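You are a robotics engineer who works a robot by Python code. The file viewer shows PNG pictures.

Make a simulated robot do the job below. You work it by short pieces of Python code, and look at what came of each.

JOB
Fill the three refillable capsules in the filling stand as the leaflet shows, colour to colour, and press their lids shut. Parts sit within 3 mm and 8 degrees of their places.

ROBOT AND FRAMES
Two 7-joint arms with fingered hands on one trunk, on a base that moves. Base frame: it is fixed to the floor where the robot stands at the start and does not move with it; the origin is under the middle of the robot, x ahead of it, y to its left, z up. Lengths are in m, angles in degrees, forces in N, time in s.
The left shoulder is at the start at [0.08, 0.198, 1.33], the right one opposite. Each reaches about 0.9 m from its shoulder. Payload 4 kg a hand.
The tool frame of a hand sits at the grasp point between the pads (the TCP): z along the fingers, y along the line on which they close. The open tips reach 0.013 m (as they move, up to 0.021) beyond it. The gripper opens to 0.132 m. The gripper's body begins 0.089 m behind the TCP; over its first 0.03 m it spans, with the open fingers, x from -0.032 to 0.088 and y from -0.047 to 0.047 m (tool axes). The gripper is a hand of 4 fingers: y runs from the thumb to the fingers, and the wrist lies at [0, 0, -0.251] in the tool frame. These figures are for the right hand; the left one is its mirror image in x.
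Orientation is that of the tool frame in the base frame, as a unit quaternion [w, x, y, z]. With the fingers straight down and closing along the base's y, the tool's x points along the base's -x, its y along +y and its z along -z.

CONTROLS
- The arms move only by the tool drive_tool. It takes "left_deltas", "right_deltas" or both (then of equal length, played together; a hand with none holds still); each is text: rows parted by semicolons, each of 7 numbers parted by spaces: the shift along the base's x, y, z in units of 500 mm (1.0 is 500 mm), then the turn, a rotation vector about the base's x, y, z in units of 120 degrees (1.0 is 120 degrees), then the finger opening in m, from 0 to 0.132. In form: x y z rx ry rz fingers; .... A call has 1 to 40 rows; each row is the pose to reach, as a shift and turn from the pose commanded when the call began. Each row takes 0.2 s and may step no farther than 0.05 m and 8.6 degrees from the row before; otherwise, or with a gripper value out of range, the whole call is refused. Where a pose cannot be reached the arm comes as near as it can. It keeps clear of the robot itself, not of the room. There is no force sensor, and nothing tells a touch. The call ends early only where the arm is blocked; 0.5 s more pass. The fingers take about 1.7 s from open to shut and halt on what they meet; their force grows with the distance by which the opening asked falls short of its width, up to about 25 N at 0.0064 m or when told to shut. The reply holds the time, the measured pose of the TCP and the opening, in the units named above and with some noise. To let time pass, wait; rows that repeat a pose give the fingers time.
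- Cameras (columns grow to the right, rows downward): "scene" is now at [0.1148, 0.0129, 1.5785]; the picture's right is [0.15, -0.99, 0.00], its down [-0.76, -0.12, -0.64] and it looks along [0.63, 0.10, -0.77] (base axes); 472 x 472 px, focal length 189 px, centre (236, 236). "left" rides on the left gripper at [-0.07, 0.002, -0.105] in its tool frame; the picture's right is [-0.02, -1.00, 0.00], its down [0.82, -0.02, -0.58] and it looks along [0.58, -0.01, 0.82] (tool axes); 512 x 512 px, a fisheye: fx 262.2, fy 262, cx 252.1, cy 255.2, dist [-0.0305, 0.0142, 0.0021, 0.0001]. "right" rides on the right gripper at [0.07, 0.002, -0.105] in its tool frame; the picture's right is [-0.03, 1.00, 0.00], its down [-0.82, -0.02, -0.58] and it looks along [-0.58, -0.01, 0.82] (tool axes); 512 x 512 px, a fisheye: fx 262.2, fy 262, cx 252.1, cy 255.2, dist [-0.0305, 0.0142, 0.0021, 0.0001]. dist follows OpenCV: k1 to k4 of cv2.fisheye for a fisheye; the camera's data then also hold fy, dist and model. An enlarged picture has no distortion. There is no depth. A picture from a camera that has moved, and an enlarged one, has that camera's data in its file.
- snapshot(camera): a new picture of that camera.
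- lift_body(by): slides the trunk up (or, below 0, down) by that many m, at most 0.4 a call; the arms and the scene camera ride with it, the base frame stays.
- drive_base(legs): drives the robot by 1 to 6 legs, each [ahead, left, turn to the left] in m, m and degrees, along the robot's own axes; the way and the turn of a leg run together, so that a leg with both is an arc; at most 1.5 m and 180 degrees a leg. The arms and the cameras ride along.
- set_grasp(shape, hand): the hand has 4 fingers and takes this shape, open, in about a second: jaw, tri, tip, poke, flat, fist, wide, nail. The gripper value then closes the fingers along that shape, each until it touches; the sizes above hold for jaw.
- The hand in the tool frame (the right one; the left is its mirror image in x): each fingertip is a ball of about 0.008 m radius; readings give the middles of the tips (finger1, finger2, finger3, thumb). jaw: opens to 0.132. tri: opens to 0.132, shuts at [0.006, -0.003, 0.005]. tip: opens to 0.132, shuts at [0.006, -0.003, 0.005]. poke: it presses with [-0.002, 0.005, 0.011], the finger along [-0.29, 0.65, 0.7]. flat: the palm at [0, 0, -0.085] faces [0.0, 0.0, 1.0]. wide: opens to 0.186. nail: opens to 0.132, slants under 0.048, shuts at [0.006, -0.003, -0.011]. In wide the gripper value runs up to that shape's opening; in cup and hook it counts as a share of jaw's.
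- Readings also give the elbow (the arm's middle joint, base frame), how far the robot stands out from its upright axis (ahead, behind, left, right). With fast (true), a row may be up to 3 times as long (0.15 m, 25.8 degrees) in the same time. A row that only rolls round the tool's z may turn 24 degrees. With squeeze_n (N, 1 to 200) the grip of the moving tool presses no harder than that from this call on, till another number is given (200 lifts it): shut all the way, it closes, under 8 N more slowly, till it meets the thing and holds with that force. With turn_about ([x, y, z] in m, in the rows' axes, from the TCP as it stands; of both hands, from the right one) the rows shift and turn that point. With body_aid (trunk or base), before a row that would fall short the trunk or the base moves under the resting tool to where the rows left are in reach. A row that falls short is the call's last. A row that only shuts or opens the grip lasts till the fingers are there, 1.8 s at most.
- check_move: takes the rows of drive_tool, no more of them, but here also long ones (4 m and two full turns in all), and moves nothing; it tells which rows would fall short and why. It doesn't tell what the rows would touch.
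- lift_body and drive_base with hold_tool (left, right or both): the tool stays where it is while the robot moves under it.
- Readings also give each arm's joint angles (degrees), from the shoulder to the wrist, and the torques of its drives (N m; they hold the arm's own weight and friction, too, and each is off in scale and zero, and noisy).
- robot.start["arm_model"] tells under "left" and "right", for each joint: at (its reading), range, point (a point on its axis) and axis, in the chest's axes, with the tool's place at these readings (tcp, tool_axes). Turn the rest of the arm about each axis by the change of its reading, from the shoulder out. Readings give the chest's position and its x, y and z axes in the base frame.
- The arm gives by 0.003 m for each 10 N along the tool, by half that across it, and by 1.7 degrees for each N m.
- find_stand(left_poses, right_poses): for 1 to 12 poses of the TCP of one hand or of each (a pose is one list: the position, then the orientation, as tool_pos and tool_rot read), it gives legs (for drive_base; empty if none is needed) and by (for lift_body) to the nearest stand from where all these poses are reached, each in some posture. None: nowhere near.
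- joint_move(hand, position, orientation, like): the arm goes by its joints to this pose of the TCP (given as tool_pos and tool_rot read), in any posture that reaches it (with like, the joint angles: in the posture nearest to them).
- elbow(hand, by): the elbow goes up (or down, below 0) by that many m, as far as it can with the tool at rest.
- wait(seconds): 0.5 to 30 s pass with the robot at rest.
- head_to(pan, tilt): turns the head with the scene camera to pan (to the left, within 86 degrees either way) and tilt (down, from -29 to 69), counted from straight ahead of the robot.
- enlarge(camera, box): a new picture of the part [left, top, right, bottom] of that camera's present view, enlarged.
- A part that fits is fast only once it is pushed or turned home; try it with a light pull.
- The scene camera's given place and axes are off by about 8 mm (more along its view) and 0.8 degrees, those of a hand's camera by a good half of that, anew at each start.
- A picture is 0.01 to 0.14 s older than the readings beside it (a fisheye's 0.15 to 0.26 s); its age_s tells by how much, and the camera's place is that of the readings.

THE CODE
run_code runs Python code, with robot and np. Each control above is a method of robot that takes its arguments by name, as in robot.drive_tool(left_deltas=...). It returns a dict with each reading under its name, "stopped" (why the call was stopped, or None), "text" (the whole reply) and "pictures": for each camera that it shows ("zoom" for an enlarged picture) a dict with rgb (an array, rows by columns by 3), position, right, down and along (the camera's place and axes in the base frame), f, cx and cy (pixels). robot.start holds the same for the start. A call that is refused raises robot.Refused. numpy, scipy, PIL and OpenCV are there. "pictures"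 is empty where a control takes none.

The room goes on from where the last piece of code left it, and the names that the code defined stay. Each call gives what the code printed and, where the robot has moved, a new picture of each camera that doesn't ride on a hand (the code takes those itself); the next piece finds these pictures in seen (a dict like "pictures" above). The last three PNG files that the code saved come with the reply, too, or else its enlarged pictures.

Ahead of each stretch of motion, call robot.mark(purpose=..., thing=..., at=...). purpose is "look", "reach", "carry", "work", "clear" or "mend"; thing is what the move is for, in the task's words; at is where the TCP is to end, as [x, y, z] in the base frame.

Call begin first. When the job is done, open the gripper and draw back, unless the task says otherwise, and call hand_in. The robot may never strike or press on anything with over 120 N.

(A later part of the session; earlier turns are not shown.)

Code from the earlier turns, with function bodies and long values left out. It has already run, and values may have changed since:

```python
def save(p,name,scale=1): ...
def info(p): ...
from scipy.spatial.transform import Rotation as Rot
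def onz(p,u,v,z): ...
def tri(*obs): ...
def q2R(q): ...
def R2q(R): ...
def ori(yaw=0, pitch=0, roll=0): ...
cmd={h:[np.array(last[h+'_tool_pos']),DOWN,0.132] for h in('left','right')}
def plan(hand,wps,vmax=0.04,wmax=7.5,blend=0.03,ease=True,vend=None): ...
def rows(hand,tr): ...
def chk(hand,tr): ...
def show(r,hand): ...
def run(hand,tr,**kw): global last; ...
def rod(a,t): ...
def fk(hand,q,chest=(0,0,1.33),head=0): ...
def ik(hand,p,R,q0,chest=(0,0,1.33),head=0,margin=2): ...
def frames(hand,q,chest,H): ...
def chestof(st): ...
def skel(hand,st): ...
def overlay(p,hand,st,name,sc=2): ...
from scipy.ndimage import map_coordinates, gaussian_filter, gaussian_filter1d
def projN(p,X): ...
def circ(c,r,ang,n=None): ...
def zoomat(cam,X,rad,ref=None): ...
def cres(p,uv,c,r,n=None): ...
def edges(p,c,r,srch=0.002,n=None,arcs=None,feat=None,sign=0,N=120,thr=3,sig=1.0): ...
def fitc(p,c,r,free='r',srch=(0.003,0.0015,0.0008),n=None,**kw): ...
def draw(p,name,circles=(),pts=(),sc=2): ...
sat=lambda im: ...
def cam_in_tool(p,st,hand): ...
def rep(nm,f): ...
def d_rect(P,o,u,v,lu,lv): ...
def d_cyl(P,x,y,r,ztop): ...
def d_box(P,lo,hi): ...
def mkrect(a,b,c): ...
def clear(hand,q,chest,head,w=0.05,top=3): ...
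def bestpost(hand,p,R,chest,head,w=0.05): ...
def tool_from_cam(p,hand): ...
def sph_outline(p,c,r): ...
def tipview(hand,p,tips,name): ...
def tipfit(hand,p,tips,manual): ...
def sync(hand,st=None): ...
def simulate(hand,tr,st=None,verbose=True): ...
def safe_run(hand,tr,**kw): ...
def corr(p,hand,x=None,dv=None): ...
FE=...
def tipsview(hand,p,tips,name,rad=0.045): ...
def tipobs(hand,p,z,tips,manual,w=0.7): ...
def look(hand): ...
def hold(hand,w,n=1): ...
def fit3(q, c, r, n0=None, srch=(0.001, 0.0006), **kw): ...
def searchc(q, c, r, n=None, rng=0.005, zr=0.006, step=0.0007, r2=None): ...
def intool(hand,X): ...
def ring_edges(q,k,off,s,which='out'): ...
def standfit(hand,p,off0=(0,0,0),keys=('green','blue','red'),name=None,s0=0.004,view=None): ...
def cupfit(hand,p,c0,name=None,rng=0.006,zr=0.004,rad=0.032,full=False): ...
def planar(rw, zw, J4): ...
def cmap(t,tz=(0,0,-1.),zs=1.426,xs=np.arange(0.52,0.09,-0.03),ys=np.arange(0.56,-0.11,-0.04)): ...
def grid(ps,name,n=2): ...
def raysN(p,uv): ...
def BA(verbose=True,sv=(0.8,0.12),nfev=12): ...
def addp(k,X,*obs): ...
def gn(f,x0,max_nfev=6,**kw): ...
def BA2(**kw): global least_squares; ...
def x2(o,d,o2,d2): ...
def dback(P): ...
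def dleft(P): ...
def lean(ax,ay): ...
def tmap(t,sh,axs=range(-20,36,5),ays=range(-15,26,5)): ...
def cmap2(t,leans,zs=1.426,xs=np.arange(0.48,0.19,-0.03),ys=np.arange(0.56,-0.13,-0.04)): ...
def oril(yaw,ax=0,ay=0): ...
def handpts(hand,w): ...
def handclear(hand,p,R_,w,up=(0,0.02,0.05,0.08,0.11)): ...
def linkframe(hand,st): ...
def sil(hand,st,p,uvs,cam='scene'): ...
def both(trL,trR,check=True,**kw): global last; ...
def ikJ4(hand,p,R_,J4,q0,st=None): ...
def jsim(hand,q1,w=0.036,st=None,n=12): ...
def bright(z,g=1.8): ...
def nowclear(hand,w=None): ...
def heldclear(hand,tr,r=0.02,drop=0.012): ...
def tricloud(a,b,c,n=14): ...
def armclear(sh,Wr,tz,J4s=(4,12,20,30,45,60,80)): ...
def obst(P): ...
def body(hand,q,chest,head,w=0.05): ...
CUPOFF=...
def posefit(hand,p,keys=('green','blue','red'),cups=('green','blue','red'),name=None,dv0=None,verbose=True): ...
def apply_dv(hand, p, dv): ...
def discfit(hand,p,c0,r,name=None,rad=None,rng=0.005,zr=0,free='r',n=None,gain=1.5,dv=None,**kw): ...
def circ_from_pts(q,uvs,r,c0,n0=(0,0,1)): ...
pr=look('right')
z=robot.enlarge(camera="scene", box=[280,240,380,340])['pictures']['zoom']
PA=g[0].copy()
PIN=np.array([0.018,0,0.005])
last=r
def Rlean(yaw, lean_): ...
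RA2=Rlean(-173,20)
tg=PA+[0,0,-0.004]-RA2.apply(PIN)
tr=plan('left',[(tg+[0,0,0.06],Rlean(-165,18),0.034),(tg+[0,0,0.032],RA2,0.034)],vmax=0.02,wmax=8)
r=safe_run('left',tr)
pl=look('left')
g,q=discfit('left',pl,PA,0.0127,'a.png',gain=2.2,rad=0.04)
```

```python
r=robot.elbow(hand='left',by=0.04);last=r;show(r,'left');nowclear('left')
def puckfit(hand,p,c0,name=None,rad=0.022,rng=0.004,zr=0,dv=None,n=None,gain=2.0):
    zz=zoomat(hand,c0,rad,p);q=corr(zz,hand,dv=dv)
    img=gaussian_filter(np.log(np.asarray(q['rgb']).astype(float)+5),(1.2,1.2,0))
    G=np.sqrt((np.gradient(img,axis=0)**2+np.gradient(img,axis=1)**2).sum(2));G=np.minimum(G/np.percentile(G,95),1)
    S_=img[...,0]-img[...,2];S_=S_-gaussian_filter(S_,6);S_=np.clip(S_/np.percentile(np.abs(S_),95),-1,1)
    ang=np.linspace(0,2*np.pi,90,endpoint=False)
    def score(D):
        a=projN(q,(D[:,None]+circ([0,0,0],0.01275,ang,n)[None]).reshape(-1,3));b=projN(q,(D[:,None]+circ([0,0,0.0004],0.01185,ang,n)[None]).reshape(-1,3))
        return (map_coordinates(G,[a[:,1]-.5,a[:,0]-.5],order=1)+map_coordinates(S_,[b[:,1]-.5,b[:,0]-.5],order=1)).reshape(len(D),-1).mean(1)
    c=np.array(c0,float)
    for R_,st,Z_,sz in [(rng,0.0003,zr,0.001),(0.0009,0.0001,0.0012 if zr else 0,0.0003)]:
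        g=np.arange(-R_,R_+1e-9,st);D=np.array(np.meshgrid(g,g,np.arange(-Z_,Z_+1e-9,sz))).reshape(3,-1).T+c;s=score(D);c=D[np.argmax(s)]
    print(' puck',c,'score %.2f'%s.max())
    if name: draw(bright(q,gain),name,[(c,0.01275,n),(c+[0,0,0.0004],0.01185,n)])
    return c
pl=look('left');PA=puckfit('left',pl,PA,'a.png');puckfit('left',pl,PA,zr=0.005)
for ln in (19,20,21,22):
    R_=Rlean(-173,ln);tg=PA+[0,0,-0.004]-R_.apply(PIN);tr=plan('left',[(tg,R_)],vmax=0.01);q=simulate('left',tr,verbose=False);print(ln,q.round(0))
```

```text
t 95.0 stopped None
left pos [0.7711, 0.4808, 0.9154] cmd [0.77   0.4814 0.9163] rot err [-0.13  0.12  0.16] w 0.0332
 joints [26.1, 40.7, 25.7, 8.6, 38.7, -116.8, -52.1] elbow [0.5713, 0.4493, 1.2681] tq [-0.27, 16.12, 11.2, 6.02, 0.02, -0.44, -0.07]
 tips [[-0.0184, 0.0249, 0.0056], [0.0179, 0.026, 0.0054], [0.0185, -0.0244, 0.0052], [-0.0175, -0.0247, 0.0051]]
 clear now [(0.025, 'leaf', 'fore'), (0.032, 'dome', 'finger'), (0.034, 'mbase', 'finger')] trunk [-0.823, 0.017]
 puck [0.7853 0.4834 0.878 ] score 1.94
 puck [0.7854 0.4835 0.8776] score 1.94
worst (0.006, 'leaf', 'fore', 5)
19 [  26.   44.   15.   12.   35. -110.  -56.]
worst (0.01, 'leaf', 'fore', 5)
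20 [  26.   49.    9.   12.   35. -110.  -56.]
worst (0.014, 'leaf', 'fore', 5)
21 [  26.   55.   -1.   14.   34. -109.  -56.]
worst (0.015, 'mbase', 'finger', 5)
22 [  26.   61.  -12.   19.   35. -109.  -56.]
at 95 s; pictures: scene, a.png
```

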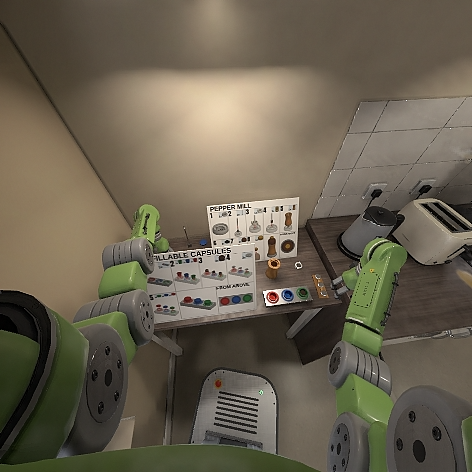

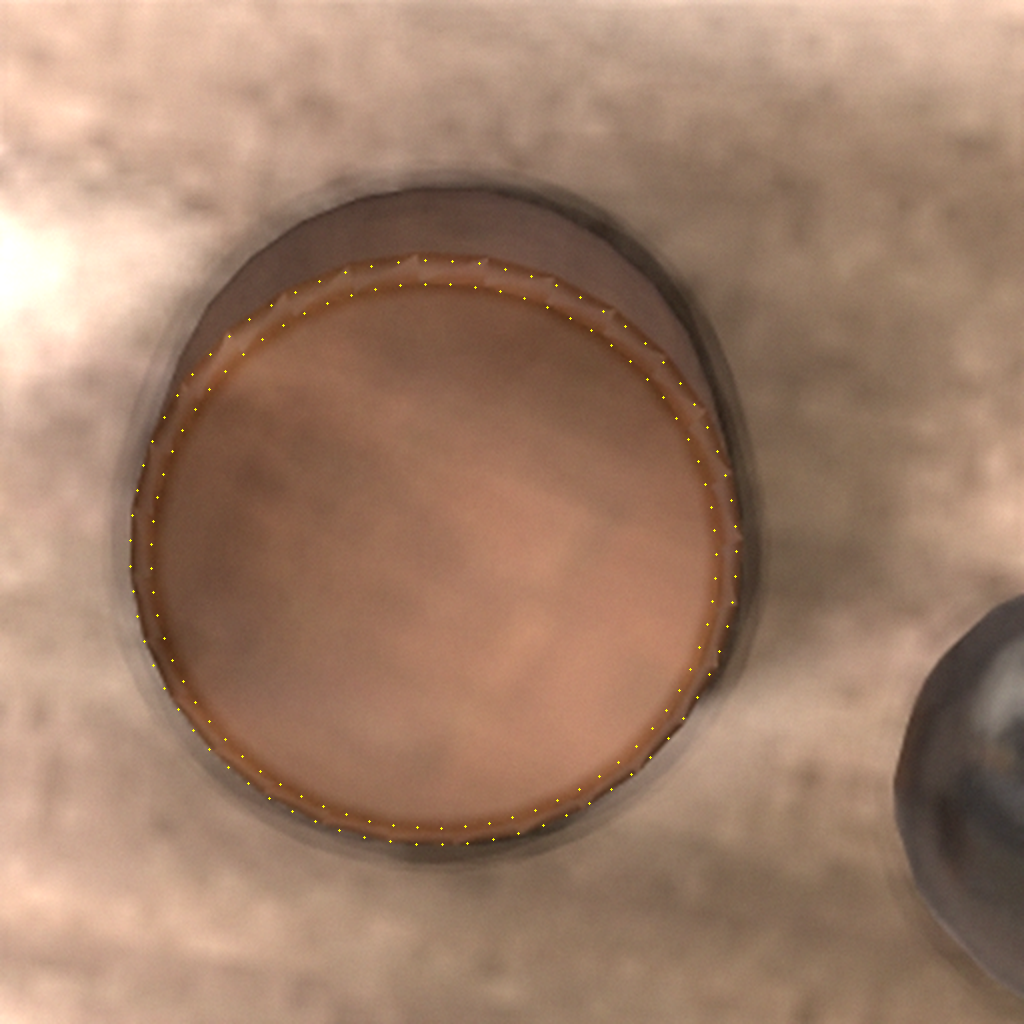

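```python
print(last['chest position'])
RA2=Rlean(-173,21.5);tg=PA+[0,0,-0.003]-RA2.apply(PIN);tr=plan('left',[(tg,RA2)],vmax=0.008)
r=safe_run('left',tr);nowclear('left')
pl=look('left');c=puckfit('left',pl,PA,'a.png',rad=0.035,zr=0.003)
pin=cmd['left'][0]+cmd['left'][1].apply(PIN);print('puck top - pinch',c-pin)
```

```text
[0.1654, 0.2445, 1.4285]
t 96.7 stopped None
left pos [0.7706, 0.4805, 0.8864] cmd [0.7705 0.4816 0.8862] rot err [-0.28  0.09  0.17] w 0.0332
 joints [26.2, 54.2, 3.7, 10.8, 35.3, -109.8, -56.0] elbow [0.5909, 0.4554, 1.2644] tq [-0.59, 17.01, 10.74, 5.63, -0.1, -0.3, -0.08]
 tips [[-0.0184, 0.0249, 0.0056], [0.0179, 0.026, 0.0054], [0.0185, -0.0244, 0.0052], [-0.0175, -0.0247, 0.0051]]
 clear now [(0.015, 'leaf', 'fore'), (0.016, 'dome', 'finger'), (0.016, 'mbase', 'finger')] trunk [-0.838, 0.002]
 puck [0.7851 0.4846 0.8767] score 1.92
puck top - pinch [0.0005 0.0001 0.0014]
at 97 s; pictures: scene, a.png
```

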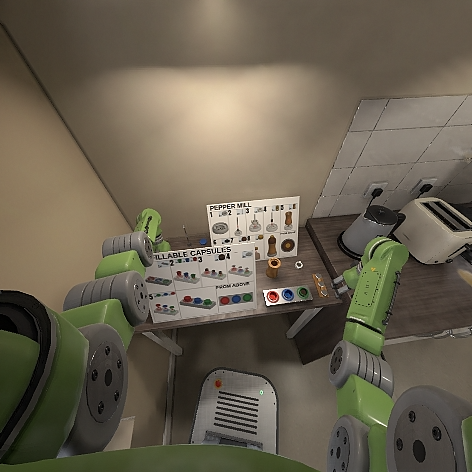

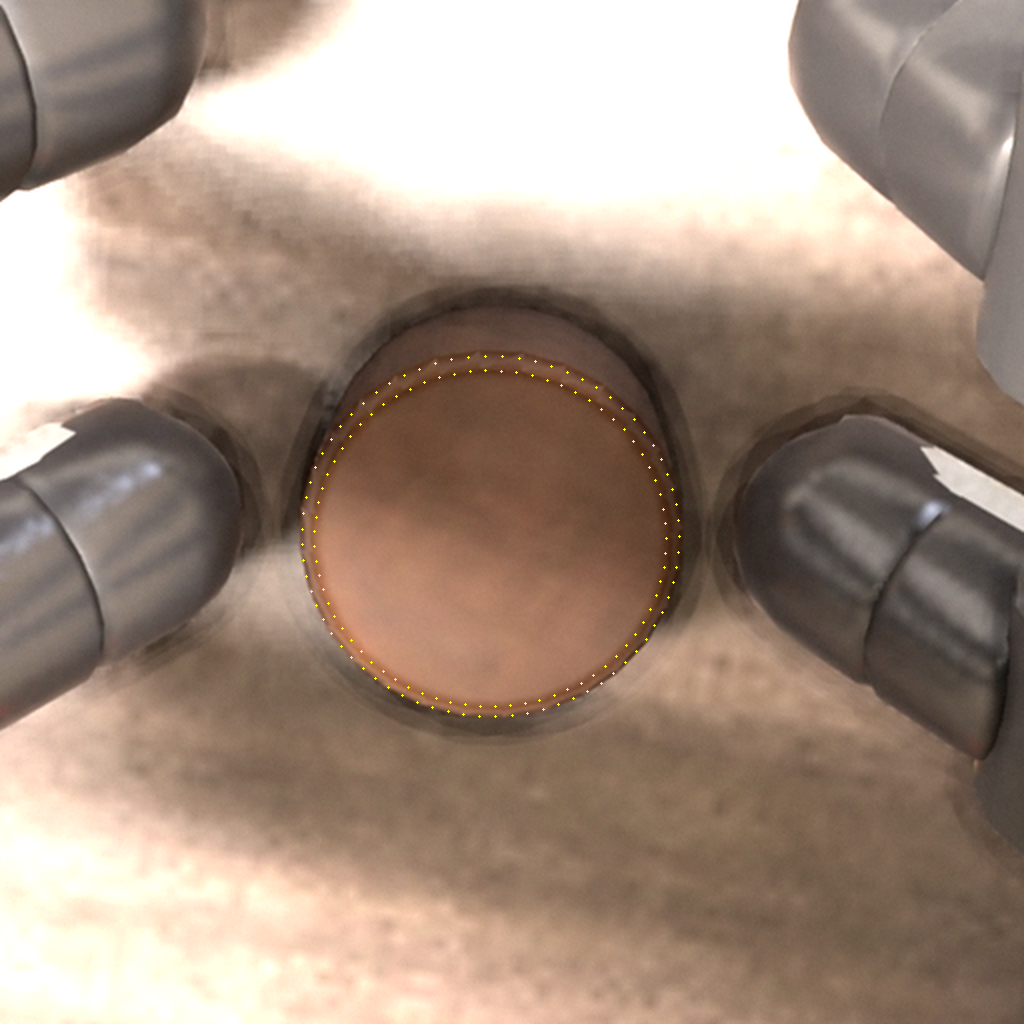

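```python
p0=cmd['left'][0]+[0.0005,0,-0.002];R0_=cmd['left'][1]
r=run('left',[(p0,R0_,0.031),(p0,R0_,0.018)],squeeze_n=6)
pl=look('left');c=puckfit('left',pl,PA,'a.png',rad=0.035,zr=0.003);print('top - pinch',c-cmd['left'][0]-cmd['left'][1].apply(PIN))
robot.mark(purpose="carry",thing="coffee puck",at=[0.546,-0.043,0.92])
p0=cmd['left'][0].copy()
r=safe_run('left',plan('left',[(p0+[0,0,0.035],RA2)],vmax=0.012));nowclear('left')
pl=look('left');pin=cmd['left'][0]+cmd['left'][1].apply(PIN);c=puckfit('left',pl,pin+[0,0,0.003],'b.png',rad=0.035,zr=0.004);print('top - pinch',c-pin)
```

```text
t 98.6 stopped None
left pos [0.7707, 0.4816, 0.8841] cmd [0.7703 0.4827 0.8846] rot err [-0.11 -0.09 -0.04] w 0.0164
 joints [26.3, 55.6, 0.8, 12.2, 35.0, -109.4, -56.3] elbow [0.5906, 0.4538, 1.2672] tq [-0.78, 16.56, 10.86, 5.15, -0.06, -0.21, -0.08]
 tips [[-0.0178, 0.0165, 0.0051], [0.0176, 0.0195, 0.006], [0.018, -0.019, 0.0065], [-0.0179, -0.0156, 0.0055]]
 puck [0.7842 0.4834 0.8774] score 1.90
top - pinch [-0.0009 -0.0002  0.0036]
t 100.0 stopped None
left pos [0.7677, 0.4802, 0.9201] cmd [0.7703 0.4818 0.92  ] rot err [ 0.24  0.1  -0.16] w 0.0171
 joints [26.0, 40.2, 20.3, 19.1, 43.7, -125.9, -47.1] elbow [0.5655, 0.4497, 1.2445] tq [0.06, 16.96, 10.74, 5.85, 0.0, -0.25, -0.12]
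 tips [[-0.0178, 0.0165, 0.0051], [0.0176, 0.0195, 0.006], [0.018, -0.019, 0.0065], [-0.0179, -0.0156, 0.0055]]
 clear now [(0.016, 'leaf', 'fore'), (0.041, 'dome', 'finger'), (0.042, 'mbase', 'finger')] trunk [-0.832, 0.008]
 puck [0.7824 0.4829 0.9134] score 1.91
top - pinch [-0.0007 -0.0002  0.0043]
at 100 s; pictures: scene, a.png, b.png
```

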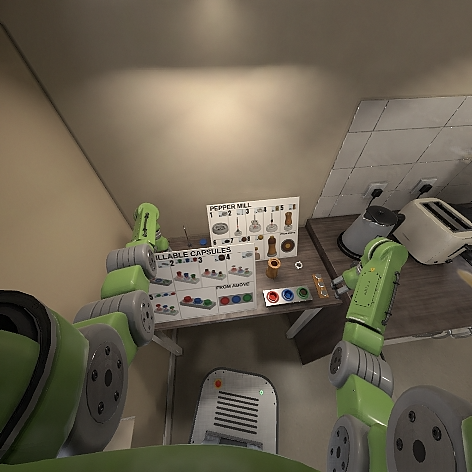

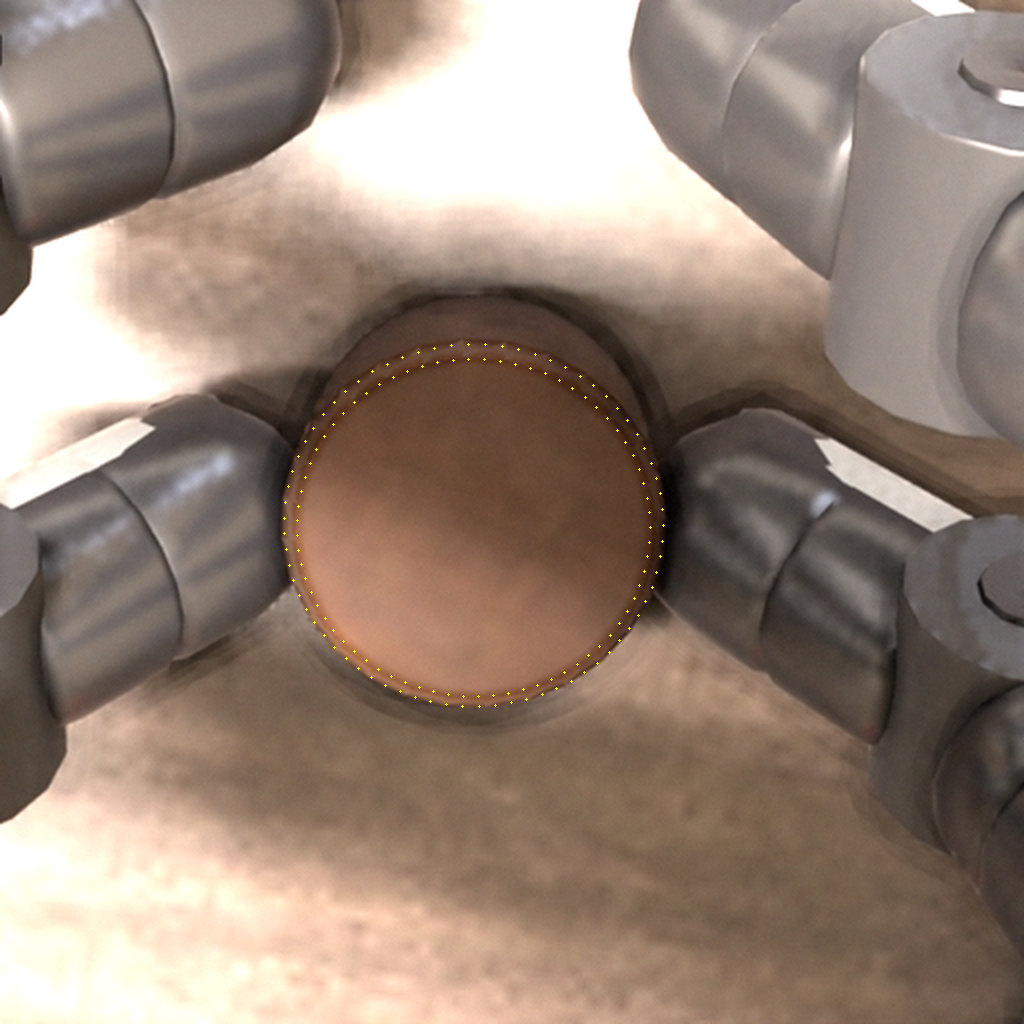

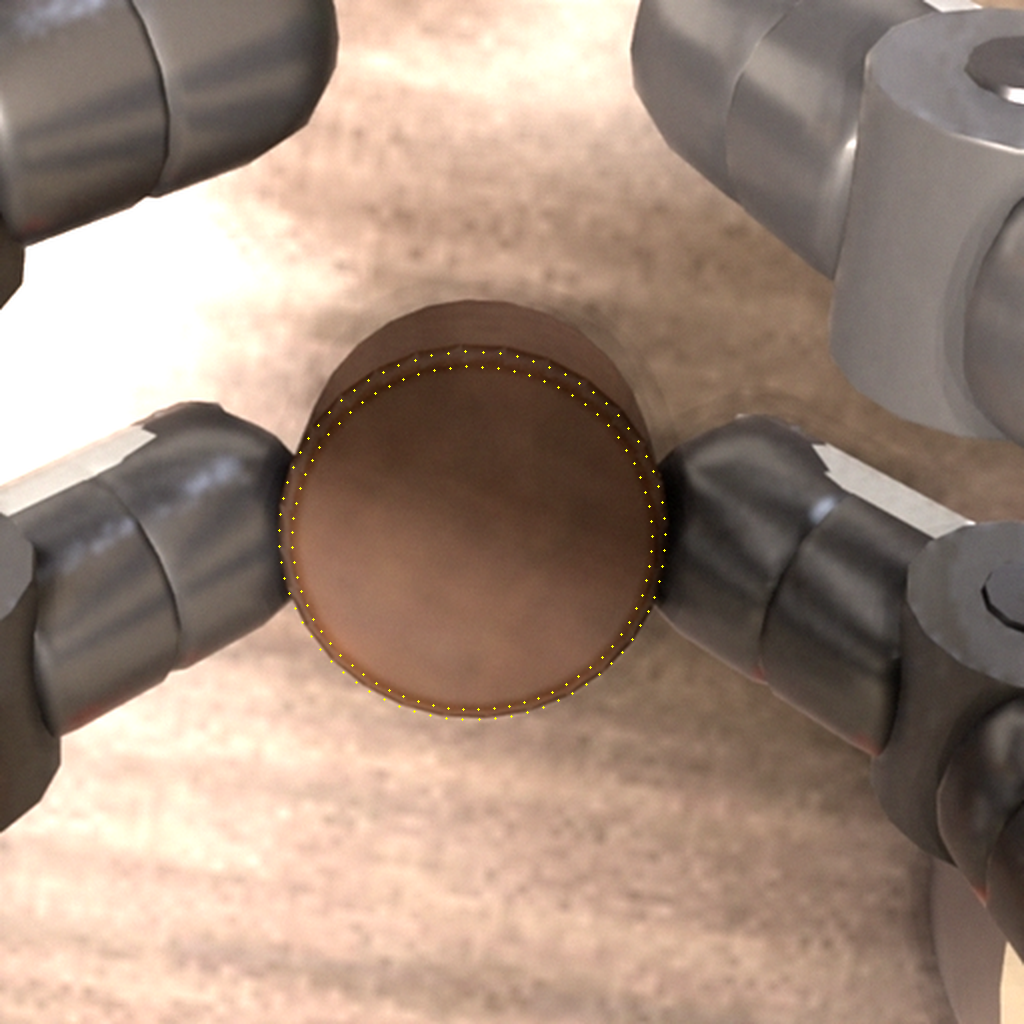

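```python
T=FE['ring blue']+CUPOFF['blue'];RP=Rlean(-180,21.5)
p0=cmd['left'][0].copy();hov=T+[0,0,0.026]-RP.apply(PIN)
tr=plan('left',[((0.768,0.465,1.03),Rlean(-175,15)),((0.755,0.33,1.12),Rlean(-180,4)),((0.735,0.06,1.13),Rlean(-180,2)),((0.63,-0.025,1.10),Rlean(-180,8)),(hov+[0.005,0,0.09],Rlean(-180,18)),(hov,RP)],vmax=0.045,blend=0.04)
q=simulate('left',tr);print(robot.check_move(left_deltas=rows('left',tr))['text'])
```

```text
0 [0.7682 0.4781 0.9417] [  26.   34.   30.   20.   47. -131.  -44.] 0.0 0.0 [(0.026, 'leaf', 'fore'), (0.049, 'gusset', 'tip')]
1 [0.7681 0.4717 0.9845] [  25.   26.   46.   19.   53. -139.  -38.] 0.0 0.0 [(0.026, 'leaf', 'cam'), (0.058, 'gusset', 'tip')]
2 [0.7673 0.4595 1.0235] [  24.   20.   59.   17.   57. -144.  -34.] 0.0 0.0 [(0.025, 'leaf', 'cam'), (0.065, 'gusset', 'tip')]
3 [0.7648 0.4314 1.0524] [  21.   14.   69.   16.   60. -147.  -30.] 0.0 0.0 [(0.038, 'leaf', 'cam'), (0.07, 'gusset', 'tip')]
4 [0.7613 0.3956 1.0763] [  16.   10.   77.   16.   61. -149.  -25.] 0.0 0.0 [(0.046, 'leaf', 'finger'), (0.074, 'gusset', 'tip')]
5 [0.7579 0.3597 1.1001] [  12.    7.   84.   16.   62. -149.  -22.] 0.0 0.0 [(0.042, 'leaf', 'finger'), (0.091, 'gusset', 'finger')]
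6 [0.7545 0.3215 1.1169] [   7.    5.   88.   17.   62. -149.  -18.] 0.0 0.0 [(0.039, 'leaf', 'finger'), (0.114, 'pep', 'tip')]
7 [0.7513 0.2795 1.1219] [   2.    7.   87.   15.   61. -148.  -14.] 0.0 0.0 [(0.037, 'leaf', 'finger'), (0.109, 'pep', 'tip')]
8 [0.7481 0.2364 1.1235] [  -3.   10.   85.   14.   60. -146.  -11.] 0.0 0.0 [(0.036, 'leaf', 'finger'), (0.09, 'gusset', 'tip')]
9 [0.7449 0.1933 1.1251] [  -7.   14.   81.   13.   58. -144.   -7.] 0.0 0.0 [(0.034, 'leaf', 'finger'), (0.08, 'gusset', 'tip')]
10 [0.7417 0.1502 1.1267] [ -12.   20.   76.   11.   57. -142.   -5.] 0.0 0.0 [(0.032, 'leaf', 'tip'), (0.078, 'gusset', 'tip')]
11 [0.7385 0.1071 1.1283] [ -16.   27.   69.   11.   55. -139.   -3.] 0.0 0.0 [(0.03, 'leaf', 'tip'), (0.091, 'gusset', 'tip')]
12 [0.7298 0.0671 1.1278] [ -20.   32.   63.   10.   52. -136.   -1.] 0.0 0.0 [(0.023, 'leaf', 'tip'), (0.11, 'gusset', 'finger')]
13 [0.7053 0.0359 1.1215] [ -24.   34.   61.    8.   53. -135.    2.] 0.0 0.0 [(0.016, 'leaf', 'finger'), (0.121, 'gusset', 'finger')]
14 [0.6725 0.0094 1.1121] [ -27.   34.   61.    7.   54. -134.    6.] 0.0 0.0 [(0.031, 'leaf', 'finger'), (0.125, 'body', 'tip')]
15 [ 0.6398 -0.0151  1.1007] [ -31.   34.   60.    6.   54. -132.    8.] 0.0 0.0 [(0.047, 'leaf', 'finger'), (0.113, 'body', 'tip')]
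16 [ 0.6077 -0.0296  1.0795] [ -33.   33.   59.    5.   56. -130.   10.] 0.0 0.0 [(0.066, 'leaf', 'finger'), (0.093, 'body', 'tip')]
17 [ 0.5763 -0.0368  1.051 ] [ -35.   31.   58.    5.   58. -128.   10.] 0.0 0.0 [(0.078, 'leaf', 'finger'), (0.08, 'body', 'tip')]
18 [ 0.5551 -0.0412  1.0171] [ -36.   31.   53.    6.   58. -124.    8.] 0.0 0.0 [(0.076, 'body', 'tip'), (0.082, 'leaf', 'finger')]
19 [ 0.549  -0.0421  0.9758] [ -36.   33.   44.    8.   56. -119.    3.] 0.0 0.0 [(0.054, 'cups', 'tip'), (0.065, 'body', 'finger')]
20 [ 0.5475 -0.0421  0.9499] [ -35.   36.   36.    9.   55. -115.    0.] 0.0 0.0 [(0.028, 'cups', 'tip'), (0.043, 'stand', 'tip')]
21 [ 0.5469 -0.0421  0.9391] [ -35.   37.   32.   10.   54. -113.   -1.] 0.0 0.0 [(0.017, 'cups', 'tip'), (0.032, 'stand', 'tip')]
worst (0.016, 'leaf', 'finger', 13)
every row is in reach
left fingertips at the last pose, as now bent (base frame): [[0.53, -0.058, 0.94], [0.563, -0.061, 0.926], [0.563, -0.023, 0.926], [0.53, -0.026, 0.94]]
at 100 s; pictures: scene
```

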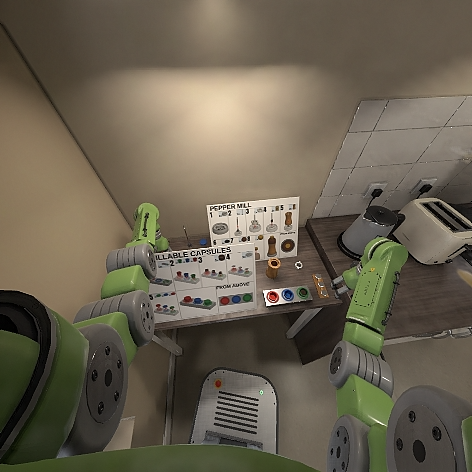

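```python
tr=plan('left',[((0.77,0.465,1.03),Rlean(-175,15)),((0.76,0.33,1.12),Rlean(-180,4)),((0.745,0.04,1.135),Rlean(-180,2)),((0.63,-0.035,1.10),Rlean(-180,8)),(hov+[0.005,0,0.09],Rlean(-180,18)),(hov,RP)],vmax=0.045,blend=0.04)
q=simulate('left',tr,verbose=False)
r=safe_run('left',tr)
pl=look('left');save(pl,'a.png',2)
dv=posefit('left',pl,keys=('blue','green','red'),cups=('green','red','blue'),name='c.png');apply_dv('left',pl,dv)
pin=cmd['left'][0]+cmd['left'][1].apply(PIN);c=puckfit('left',pl,pin+[0,0,0.004],'b.png',rad=0.035,zr=0.004,dv=dv);print('top - pinch',c-pin,'top - rim',c-T)
```

```text
worst (0.017, 'cups', 'tip', 22)
t 105.8 stopped None
left pos [0.5486, -0.043, 0.9405] cmd [ 0.5469 -0.0421  0.9391] rot err [-0.25  0.06 -0.07] w 0.0171
 joints [-35.0, 34.8, 32.8, 16.1, 57.7, -119.3, 3.0] elbow [0.4546, 0.1976, 1.2471] tq [-0.34, 16.75, 11.27, 6.1, 0.26, 0.03, -0.11]
 tips [[-0.0178, 0.0165, 0.0051], [0.0175, 0.0173, 0.0044], [0.0177, -0.0184, 0.0053], [-0.0179, -0.0156, 0.0055]]
 pose dv [ 1.2   0.89 -0.23 -0.22  0.58  0.01] [('green', 'ring out', 55), ('green', 'ring in', 23), ('green', 'cup', 31), ('blue', 'ring out', 33), ('red', 'ring out', 54), ('red', 'ring in', 13)] inl 0.99 sd 0.082
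 puck [ 0.5633 -0.0422  0.9322] score 1.50
top - pinch [-0.0003 -0.0002  0.004 ] top - rim [ 0.0014 -0.0001  0.0304]
at 106 s; pictures: scene, a.png, c.png, b.png
```

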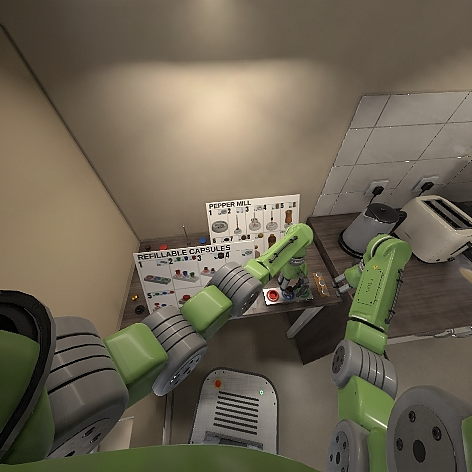

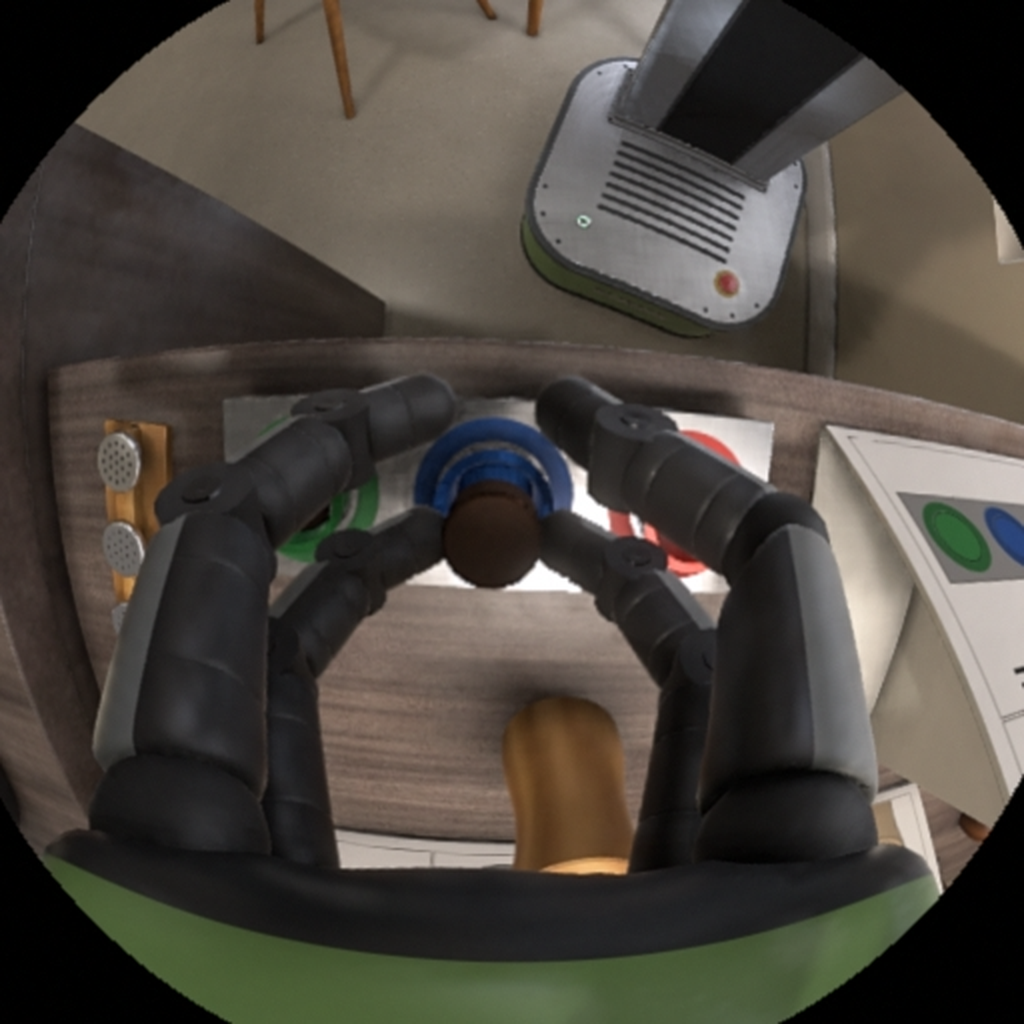

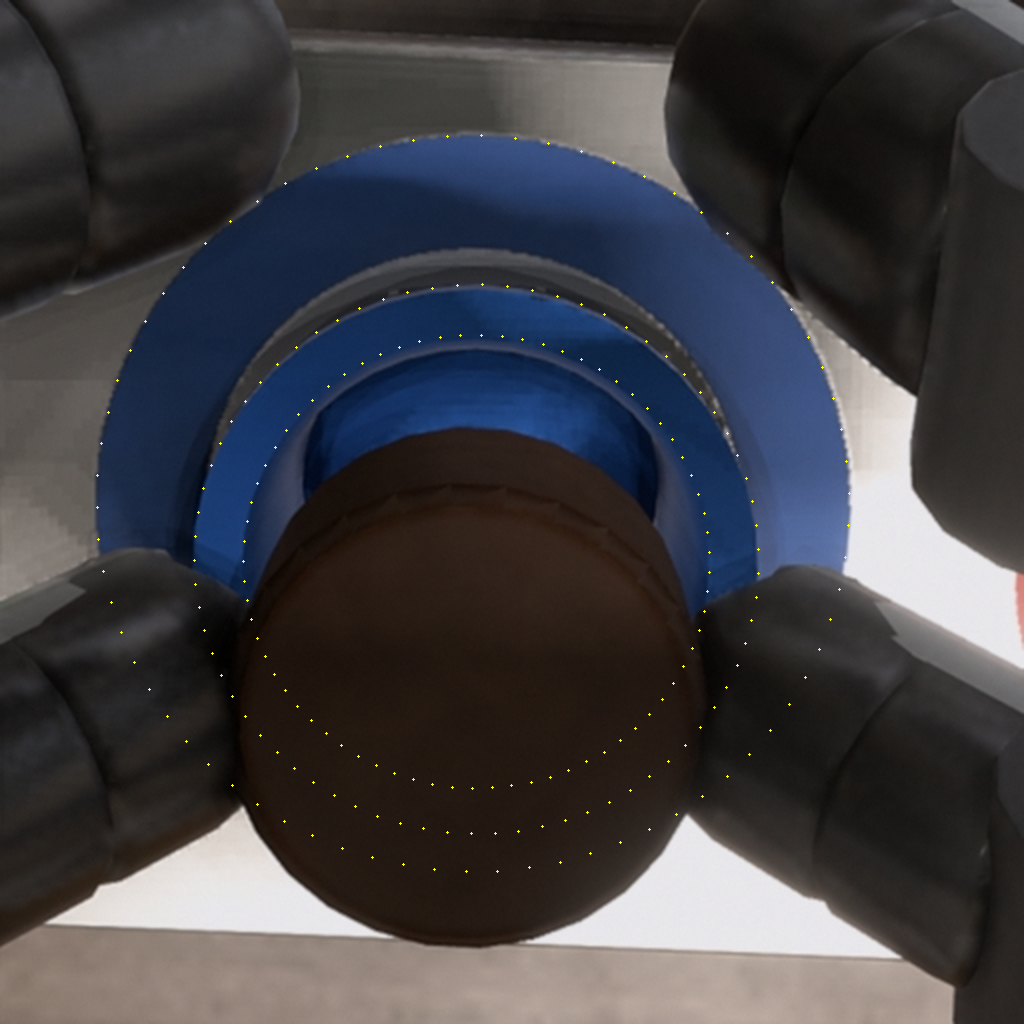

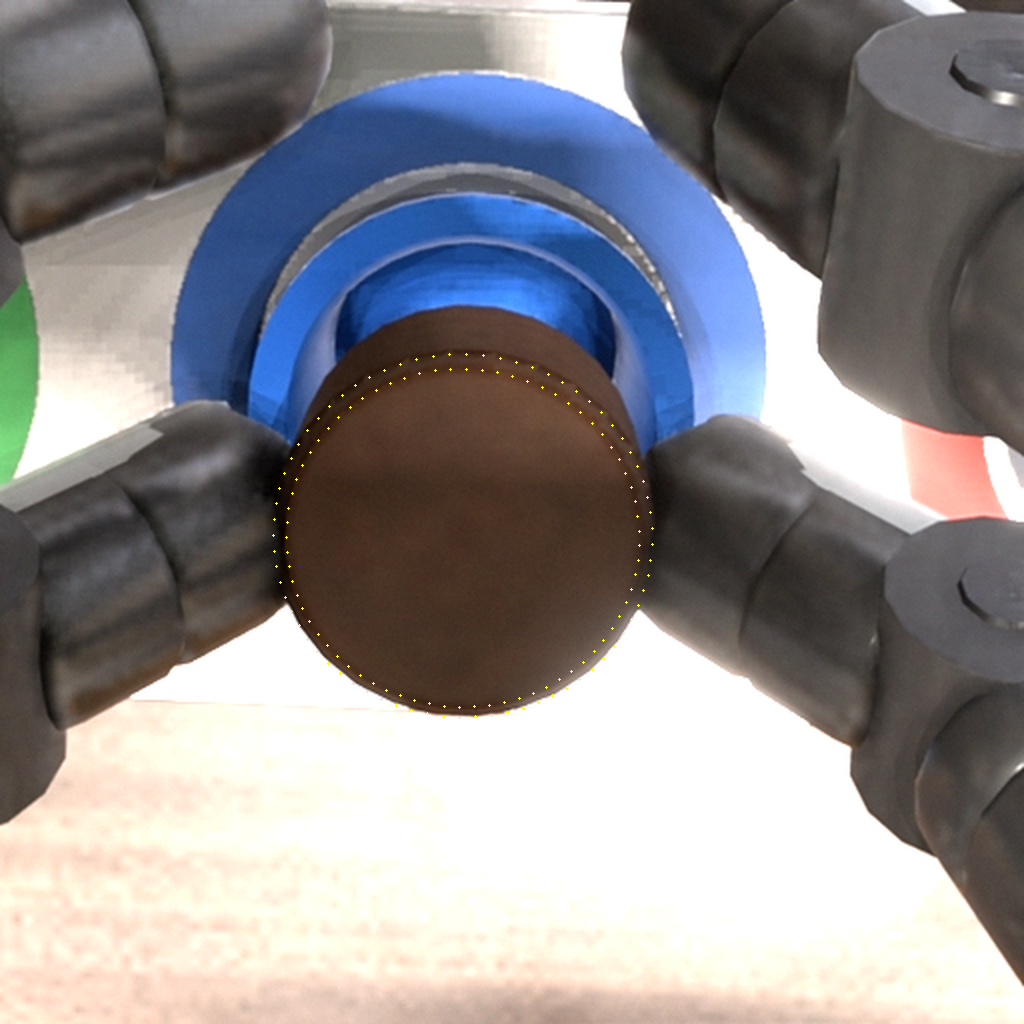

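```python
p0=cmd['left'][0].copy();d=T+[0,0,0.0135]-c;tg=p0+d
tr=plan('left',[(tg+[0,0,0.009],RP),(tg,RP)],vmax=0.006,blend=0.003)
r=safe_run('left',tr)
pl=look('left');dv=posefit('left',pl,keys=('blue','green','red'),dv0=dv*[0,0,0,0,0,0]);apply_dv('left',pl,dv)
pin=cmd['left'][0]+cmd['left'][1].apply(PIN);c=puckfit('left',pl,pin+[0,0,0.004],'b.png',rad=0.035,zr=0.003,dv=dv);d=c-T;print('top - pinch',c-pin,'top - rim',d)
if np.linalg.norm(d[:2])<0.0014 and d[2]<0.0155:
    robot.mark(purpose="clear",thing="coffee puck",at=[float(v) for v in cmd['left'][0]])
    r=run('left',hold('left',0.034))
    pl=look('left');dv=posefit('left',pl,keys=('blue','green','red'));apply_dv('left',pl,dv)
    c=puckfit('left',pl,T-[0,0,0.007],'a.png',rad=0.035,zr=0.003,dv=dv,gain=3);print('top - rim',c-T)
```

```text
t 107.0 stopped None
left pos [0.5476, -0.0447, 0.9243] cmd [ 0.5473 -0.0418  0.9228] rot err [ 0.23 -0.41 -0.04] w 0.0171
 joints [-35.4, 36.7, 28.3, 16.6, 55.2, -116.0, 1.1] elbow [0.4603, 0.1914, 1.2362] tq [-0.3, 13.86, 9.75, 5.25, -0.06, -0.01, -0.16]
 tips [[-0.0178, 0.0165, 0.0051], [0.0175, 0.0173, 0.0044], [0.0177, -0.0184, 0.0053], [-0.0179, -0.0156, 0.0055]]
 pose dv [-0.15 -0.51 -0.49 -0.21  0.   -0.02] [('green', 'ring out', 47), ('green', 'ring in', 17), ('blue', 'ring out', 77), ('blue', 'cup', 28), ('red', 'ring out', 51), ('red', 'cup', 36)] inl 0.99 sd 0.098
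 puck [ 0.5612 -0.0432  0.918 ] score 1.61
top - pinch [-0.0006 -0.0002  0.0052] top - rim [-0.0007 -0.0011  0.0162]
at 107 s; pictures: scene, b.png
```

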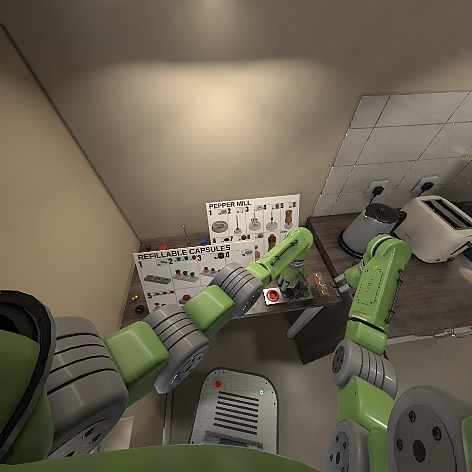

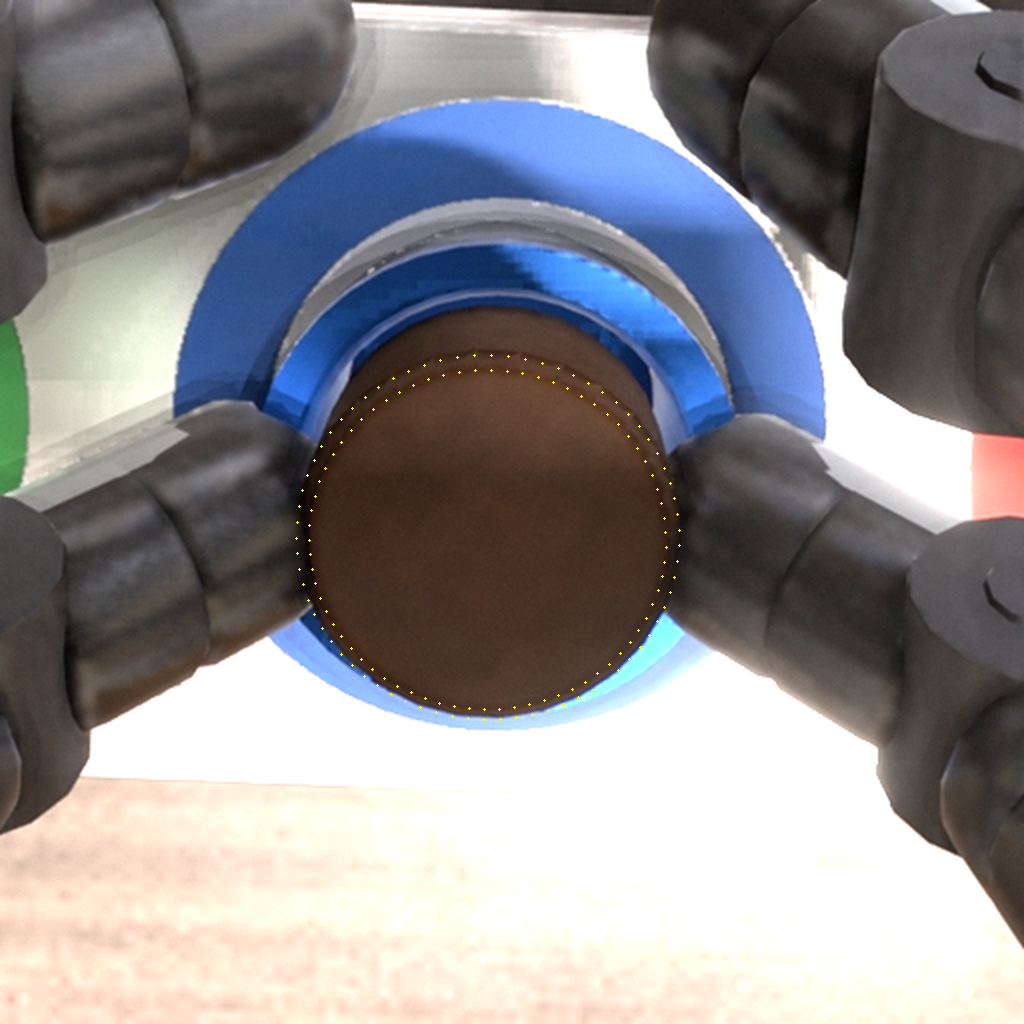

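```python
p0=cmd['left'][0].copy();R0_=cmd['left'][1];p1=p0+[0.0005,0.0011,0.0012]
robot.mark(purpose="clear",thing="coffee puck",at=[float(v) for v in p1])
r=run('left',[(p1,R0_,0.018),(p1,R0_,0.018),(p1,R0_,0.034)])
pl=look('left');dv=posefit('left',pl,keys=('blue','green','red'));apply_dv('left',pl,dv)
c=puckfit('left',pl,T-[0,0,0.007],'a.png',rad=0.035,zr=0.003,dv=dv,gain=3);print('top - rim',c-T)
```

```text
t 108.5 stopped None
left pos [0.5479, -0.0401, 0.9221] cmd [ 0.5472 -0.0418  0.9251] rot err [ 0.46  0.3  -0.02] w 0.032
 joints [-35.3, 36.0, 29.1, 16.6, 55.3, -116.3, 1.2] elbow [0.4582, 0.197, 1.2367] tq [-0.34, 16.65, 11.18, 6.16, 0.29, -0.03, -0.11]
 tips [[-0.0176, 0.0248, 0.0048], [0.0176, 0.0187, 0.003], [0.018, -0.0183, 0.0039], [-0.0182, -0.025, 0.0062]]
 pose dv [-0.14 -0.63 -0.25 -0.07  0.01  0.21] [('green', 'ring out', 34), ('green', 'ring in', 21), ('green', 'cup', 29), ('blue', 'ring out', 62), ('blue', 'cup', 36), ('red', 'ring out', 19), ('red', 'ring in', 10), ('red', 'cup', 28)] inl 0.95 sd 0.122
 puck [ 0.5624 -0.0408  0.8991] score 0.86
top - rim [ 0.0006  0.0013 -0.0028]
at 108 s; pictures: scene, a.png
```

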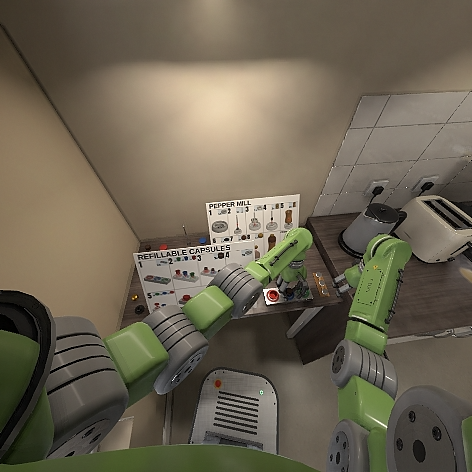

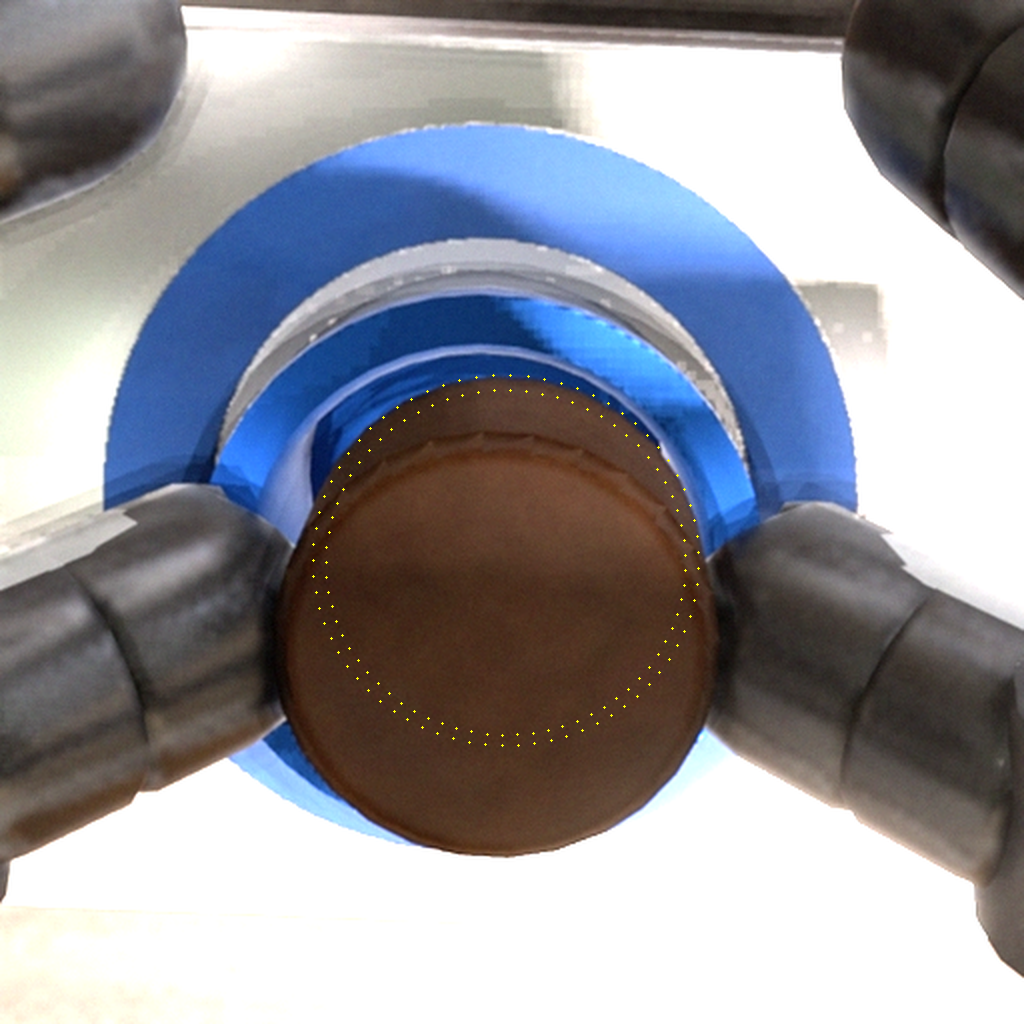

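```python
pl=look('left');dv=posefit('left',pl,keys=('blue','green','red'));apply_dv('left',pl,dv)
c=puckfit('left',pl,T-[0,0,0.007],'a.png',rad=0.035,zr=0.003,dv=dv,gain=3);print('top - rim',c-T)
```

```text
pose dv [-0.09 -0.65 -0.25 -0.06  0.02  0.2 ] [('green', 'ring out', 35), ('green', 'ring in', 21), ('green', 'cup', 29), ('blue', 'ring out', 46), ('blue', 'cup', 29), ('red', 'ring out', 19), ('red', 'ring in', 9), ('red', 'cup', 28)] inl 0.95 sd 0.117
 puck [ 0.5624 -0.0409  0.8991] score 0.86
top - rim [ 0.0006  0.0012 -0.0028]
at 108 s; pictures: a.png
```

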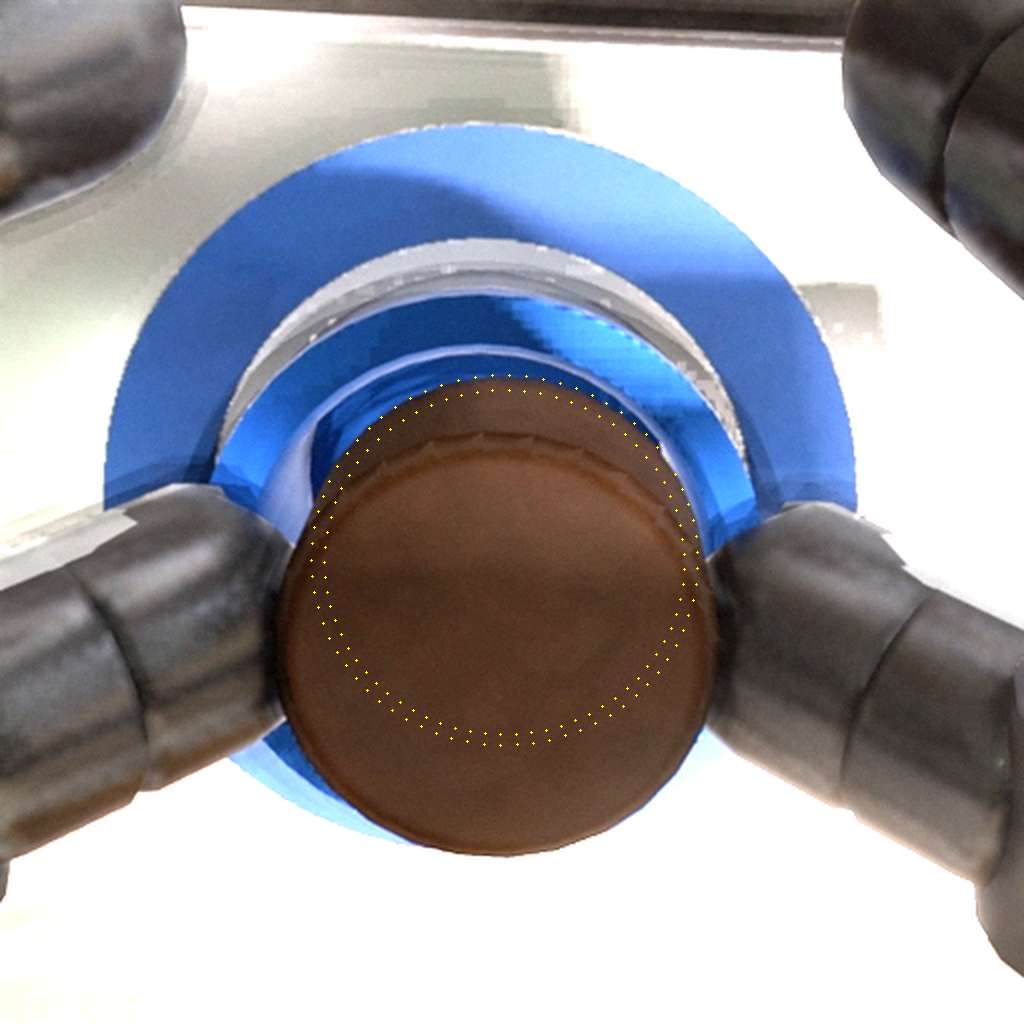

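```python
pin=cmd['left'][0]+cmd['left'][1].apply(PIN);c=puckfit('left',pl,pin+[0,0,0.004],rad=0.035,zr=0.003,dv=dv);d=c-T;print('top - pinch',c-pin,'top - rim',d)
p0=cmd['left'][0].copy();R0_=cmd['left'][1];p1=p0+[-d[0]*0.8,-d[1]*0.8,0]
r=run('left',[(p1,R0_,0.034),(p1,R0_,0.034),(p1,R0_,0.046)])
pl=look('left');dv=posefit('left',pl,keys=('blue','green','red'));apply_dv('left',pl,dv)
c=puckfit('left',pl,T-[0,0,0.007],'a.png',rad=0.035,zr=0.003,dv=dv,gain=3);print('top - rim',c-T)
```

```text
puck [ 0.5618 -0.0414  0.9192] score 1.53
top - pinch [ 0.0003 -0.0004  0.0076] top - rim [-0.      0.0007  0.0173]
t 109.6 stopped None
left pos [0.5479, -0.0401, 0.922] cmd [ 0.5465 -0.0417  0.9227] rot err [ 0.05  0.19 -0.19] w 0.0445
 joints [-35.3, 36.0, 29.1, 16.6, 55.3, -116.3, 1.2] elbow [0.4582, 0.197, 1.2367] tq [-0.25, 16.3, 11.41, 6.14, 0.3, -0.07, -0.11]
 tips [[-0.0185, 0.0308, 0.0049], [0.0176, 0.0315, 0.0054], [0.0177, -0.0293, 0.0049], [-0.0181, -0.0307, 0.0064]]
 pose dv [-0.77  1.72 -0.46 -0.87 -0.23  0.03] [('green', 'ring out', 14), ('green', 'ring in', 28), ('blue', 'ring out', 89), ('blue', 'cup', 68), ('red', 'ring out', 16)] inl 0.97 sd 0.096
 puck [ 0.561  -0.0427  0.8946] score 1.68
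top - rim [-0.0008 -0.0006 -0.0073]
at 110 s; pictures: scene, a.png
```

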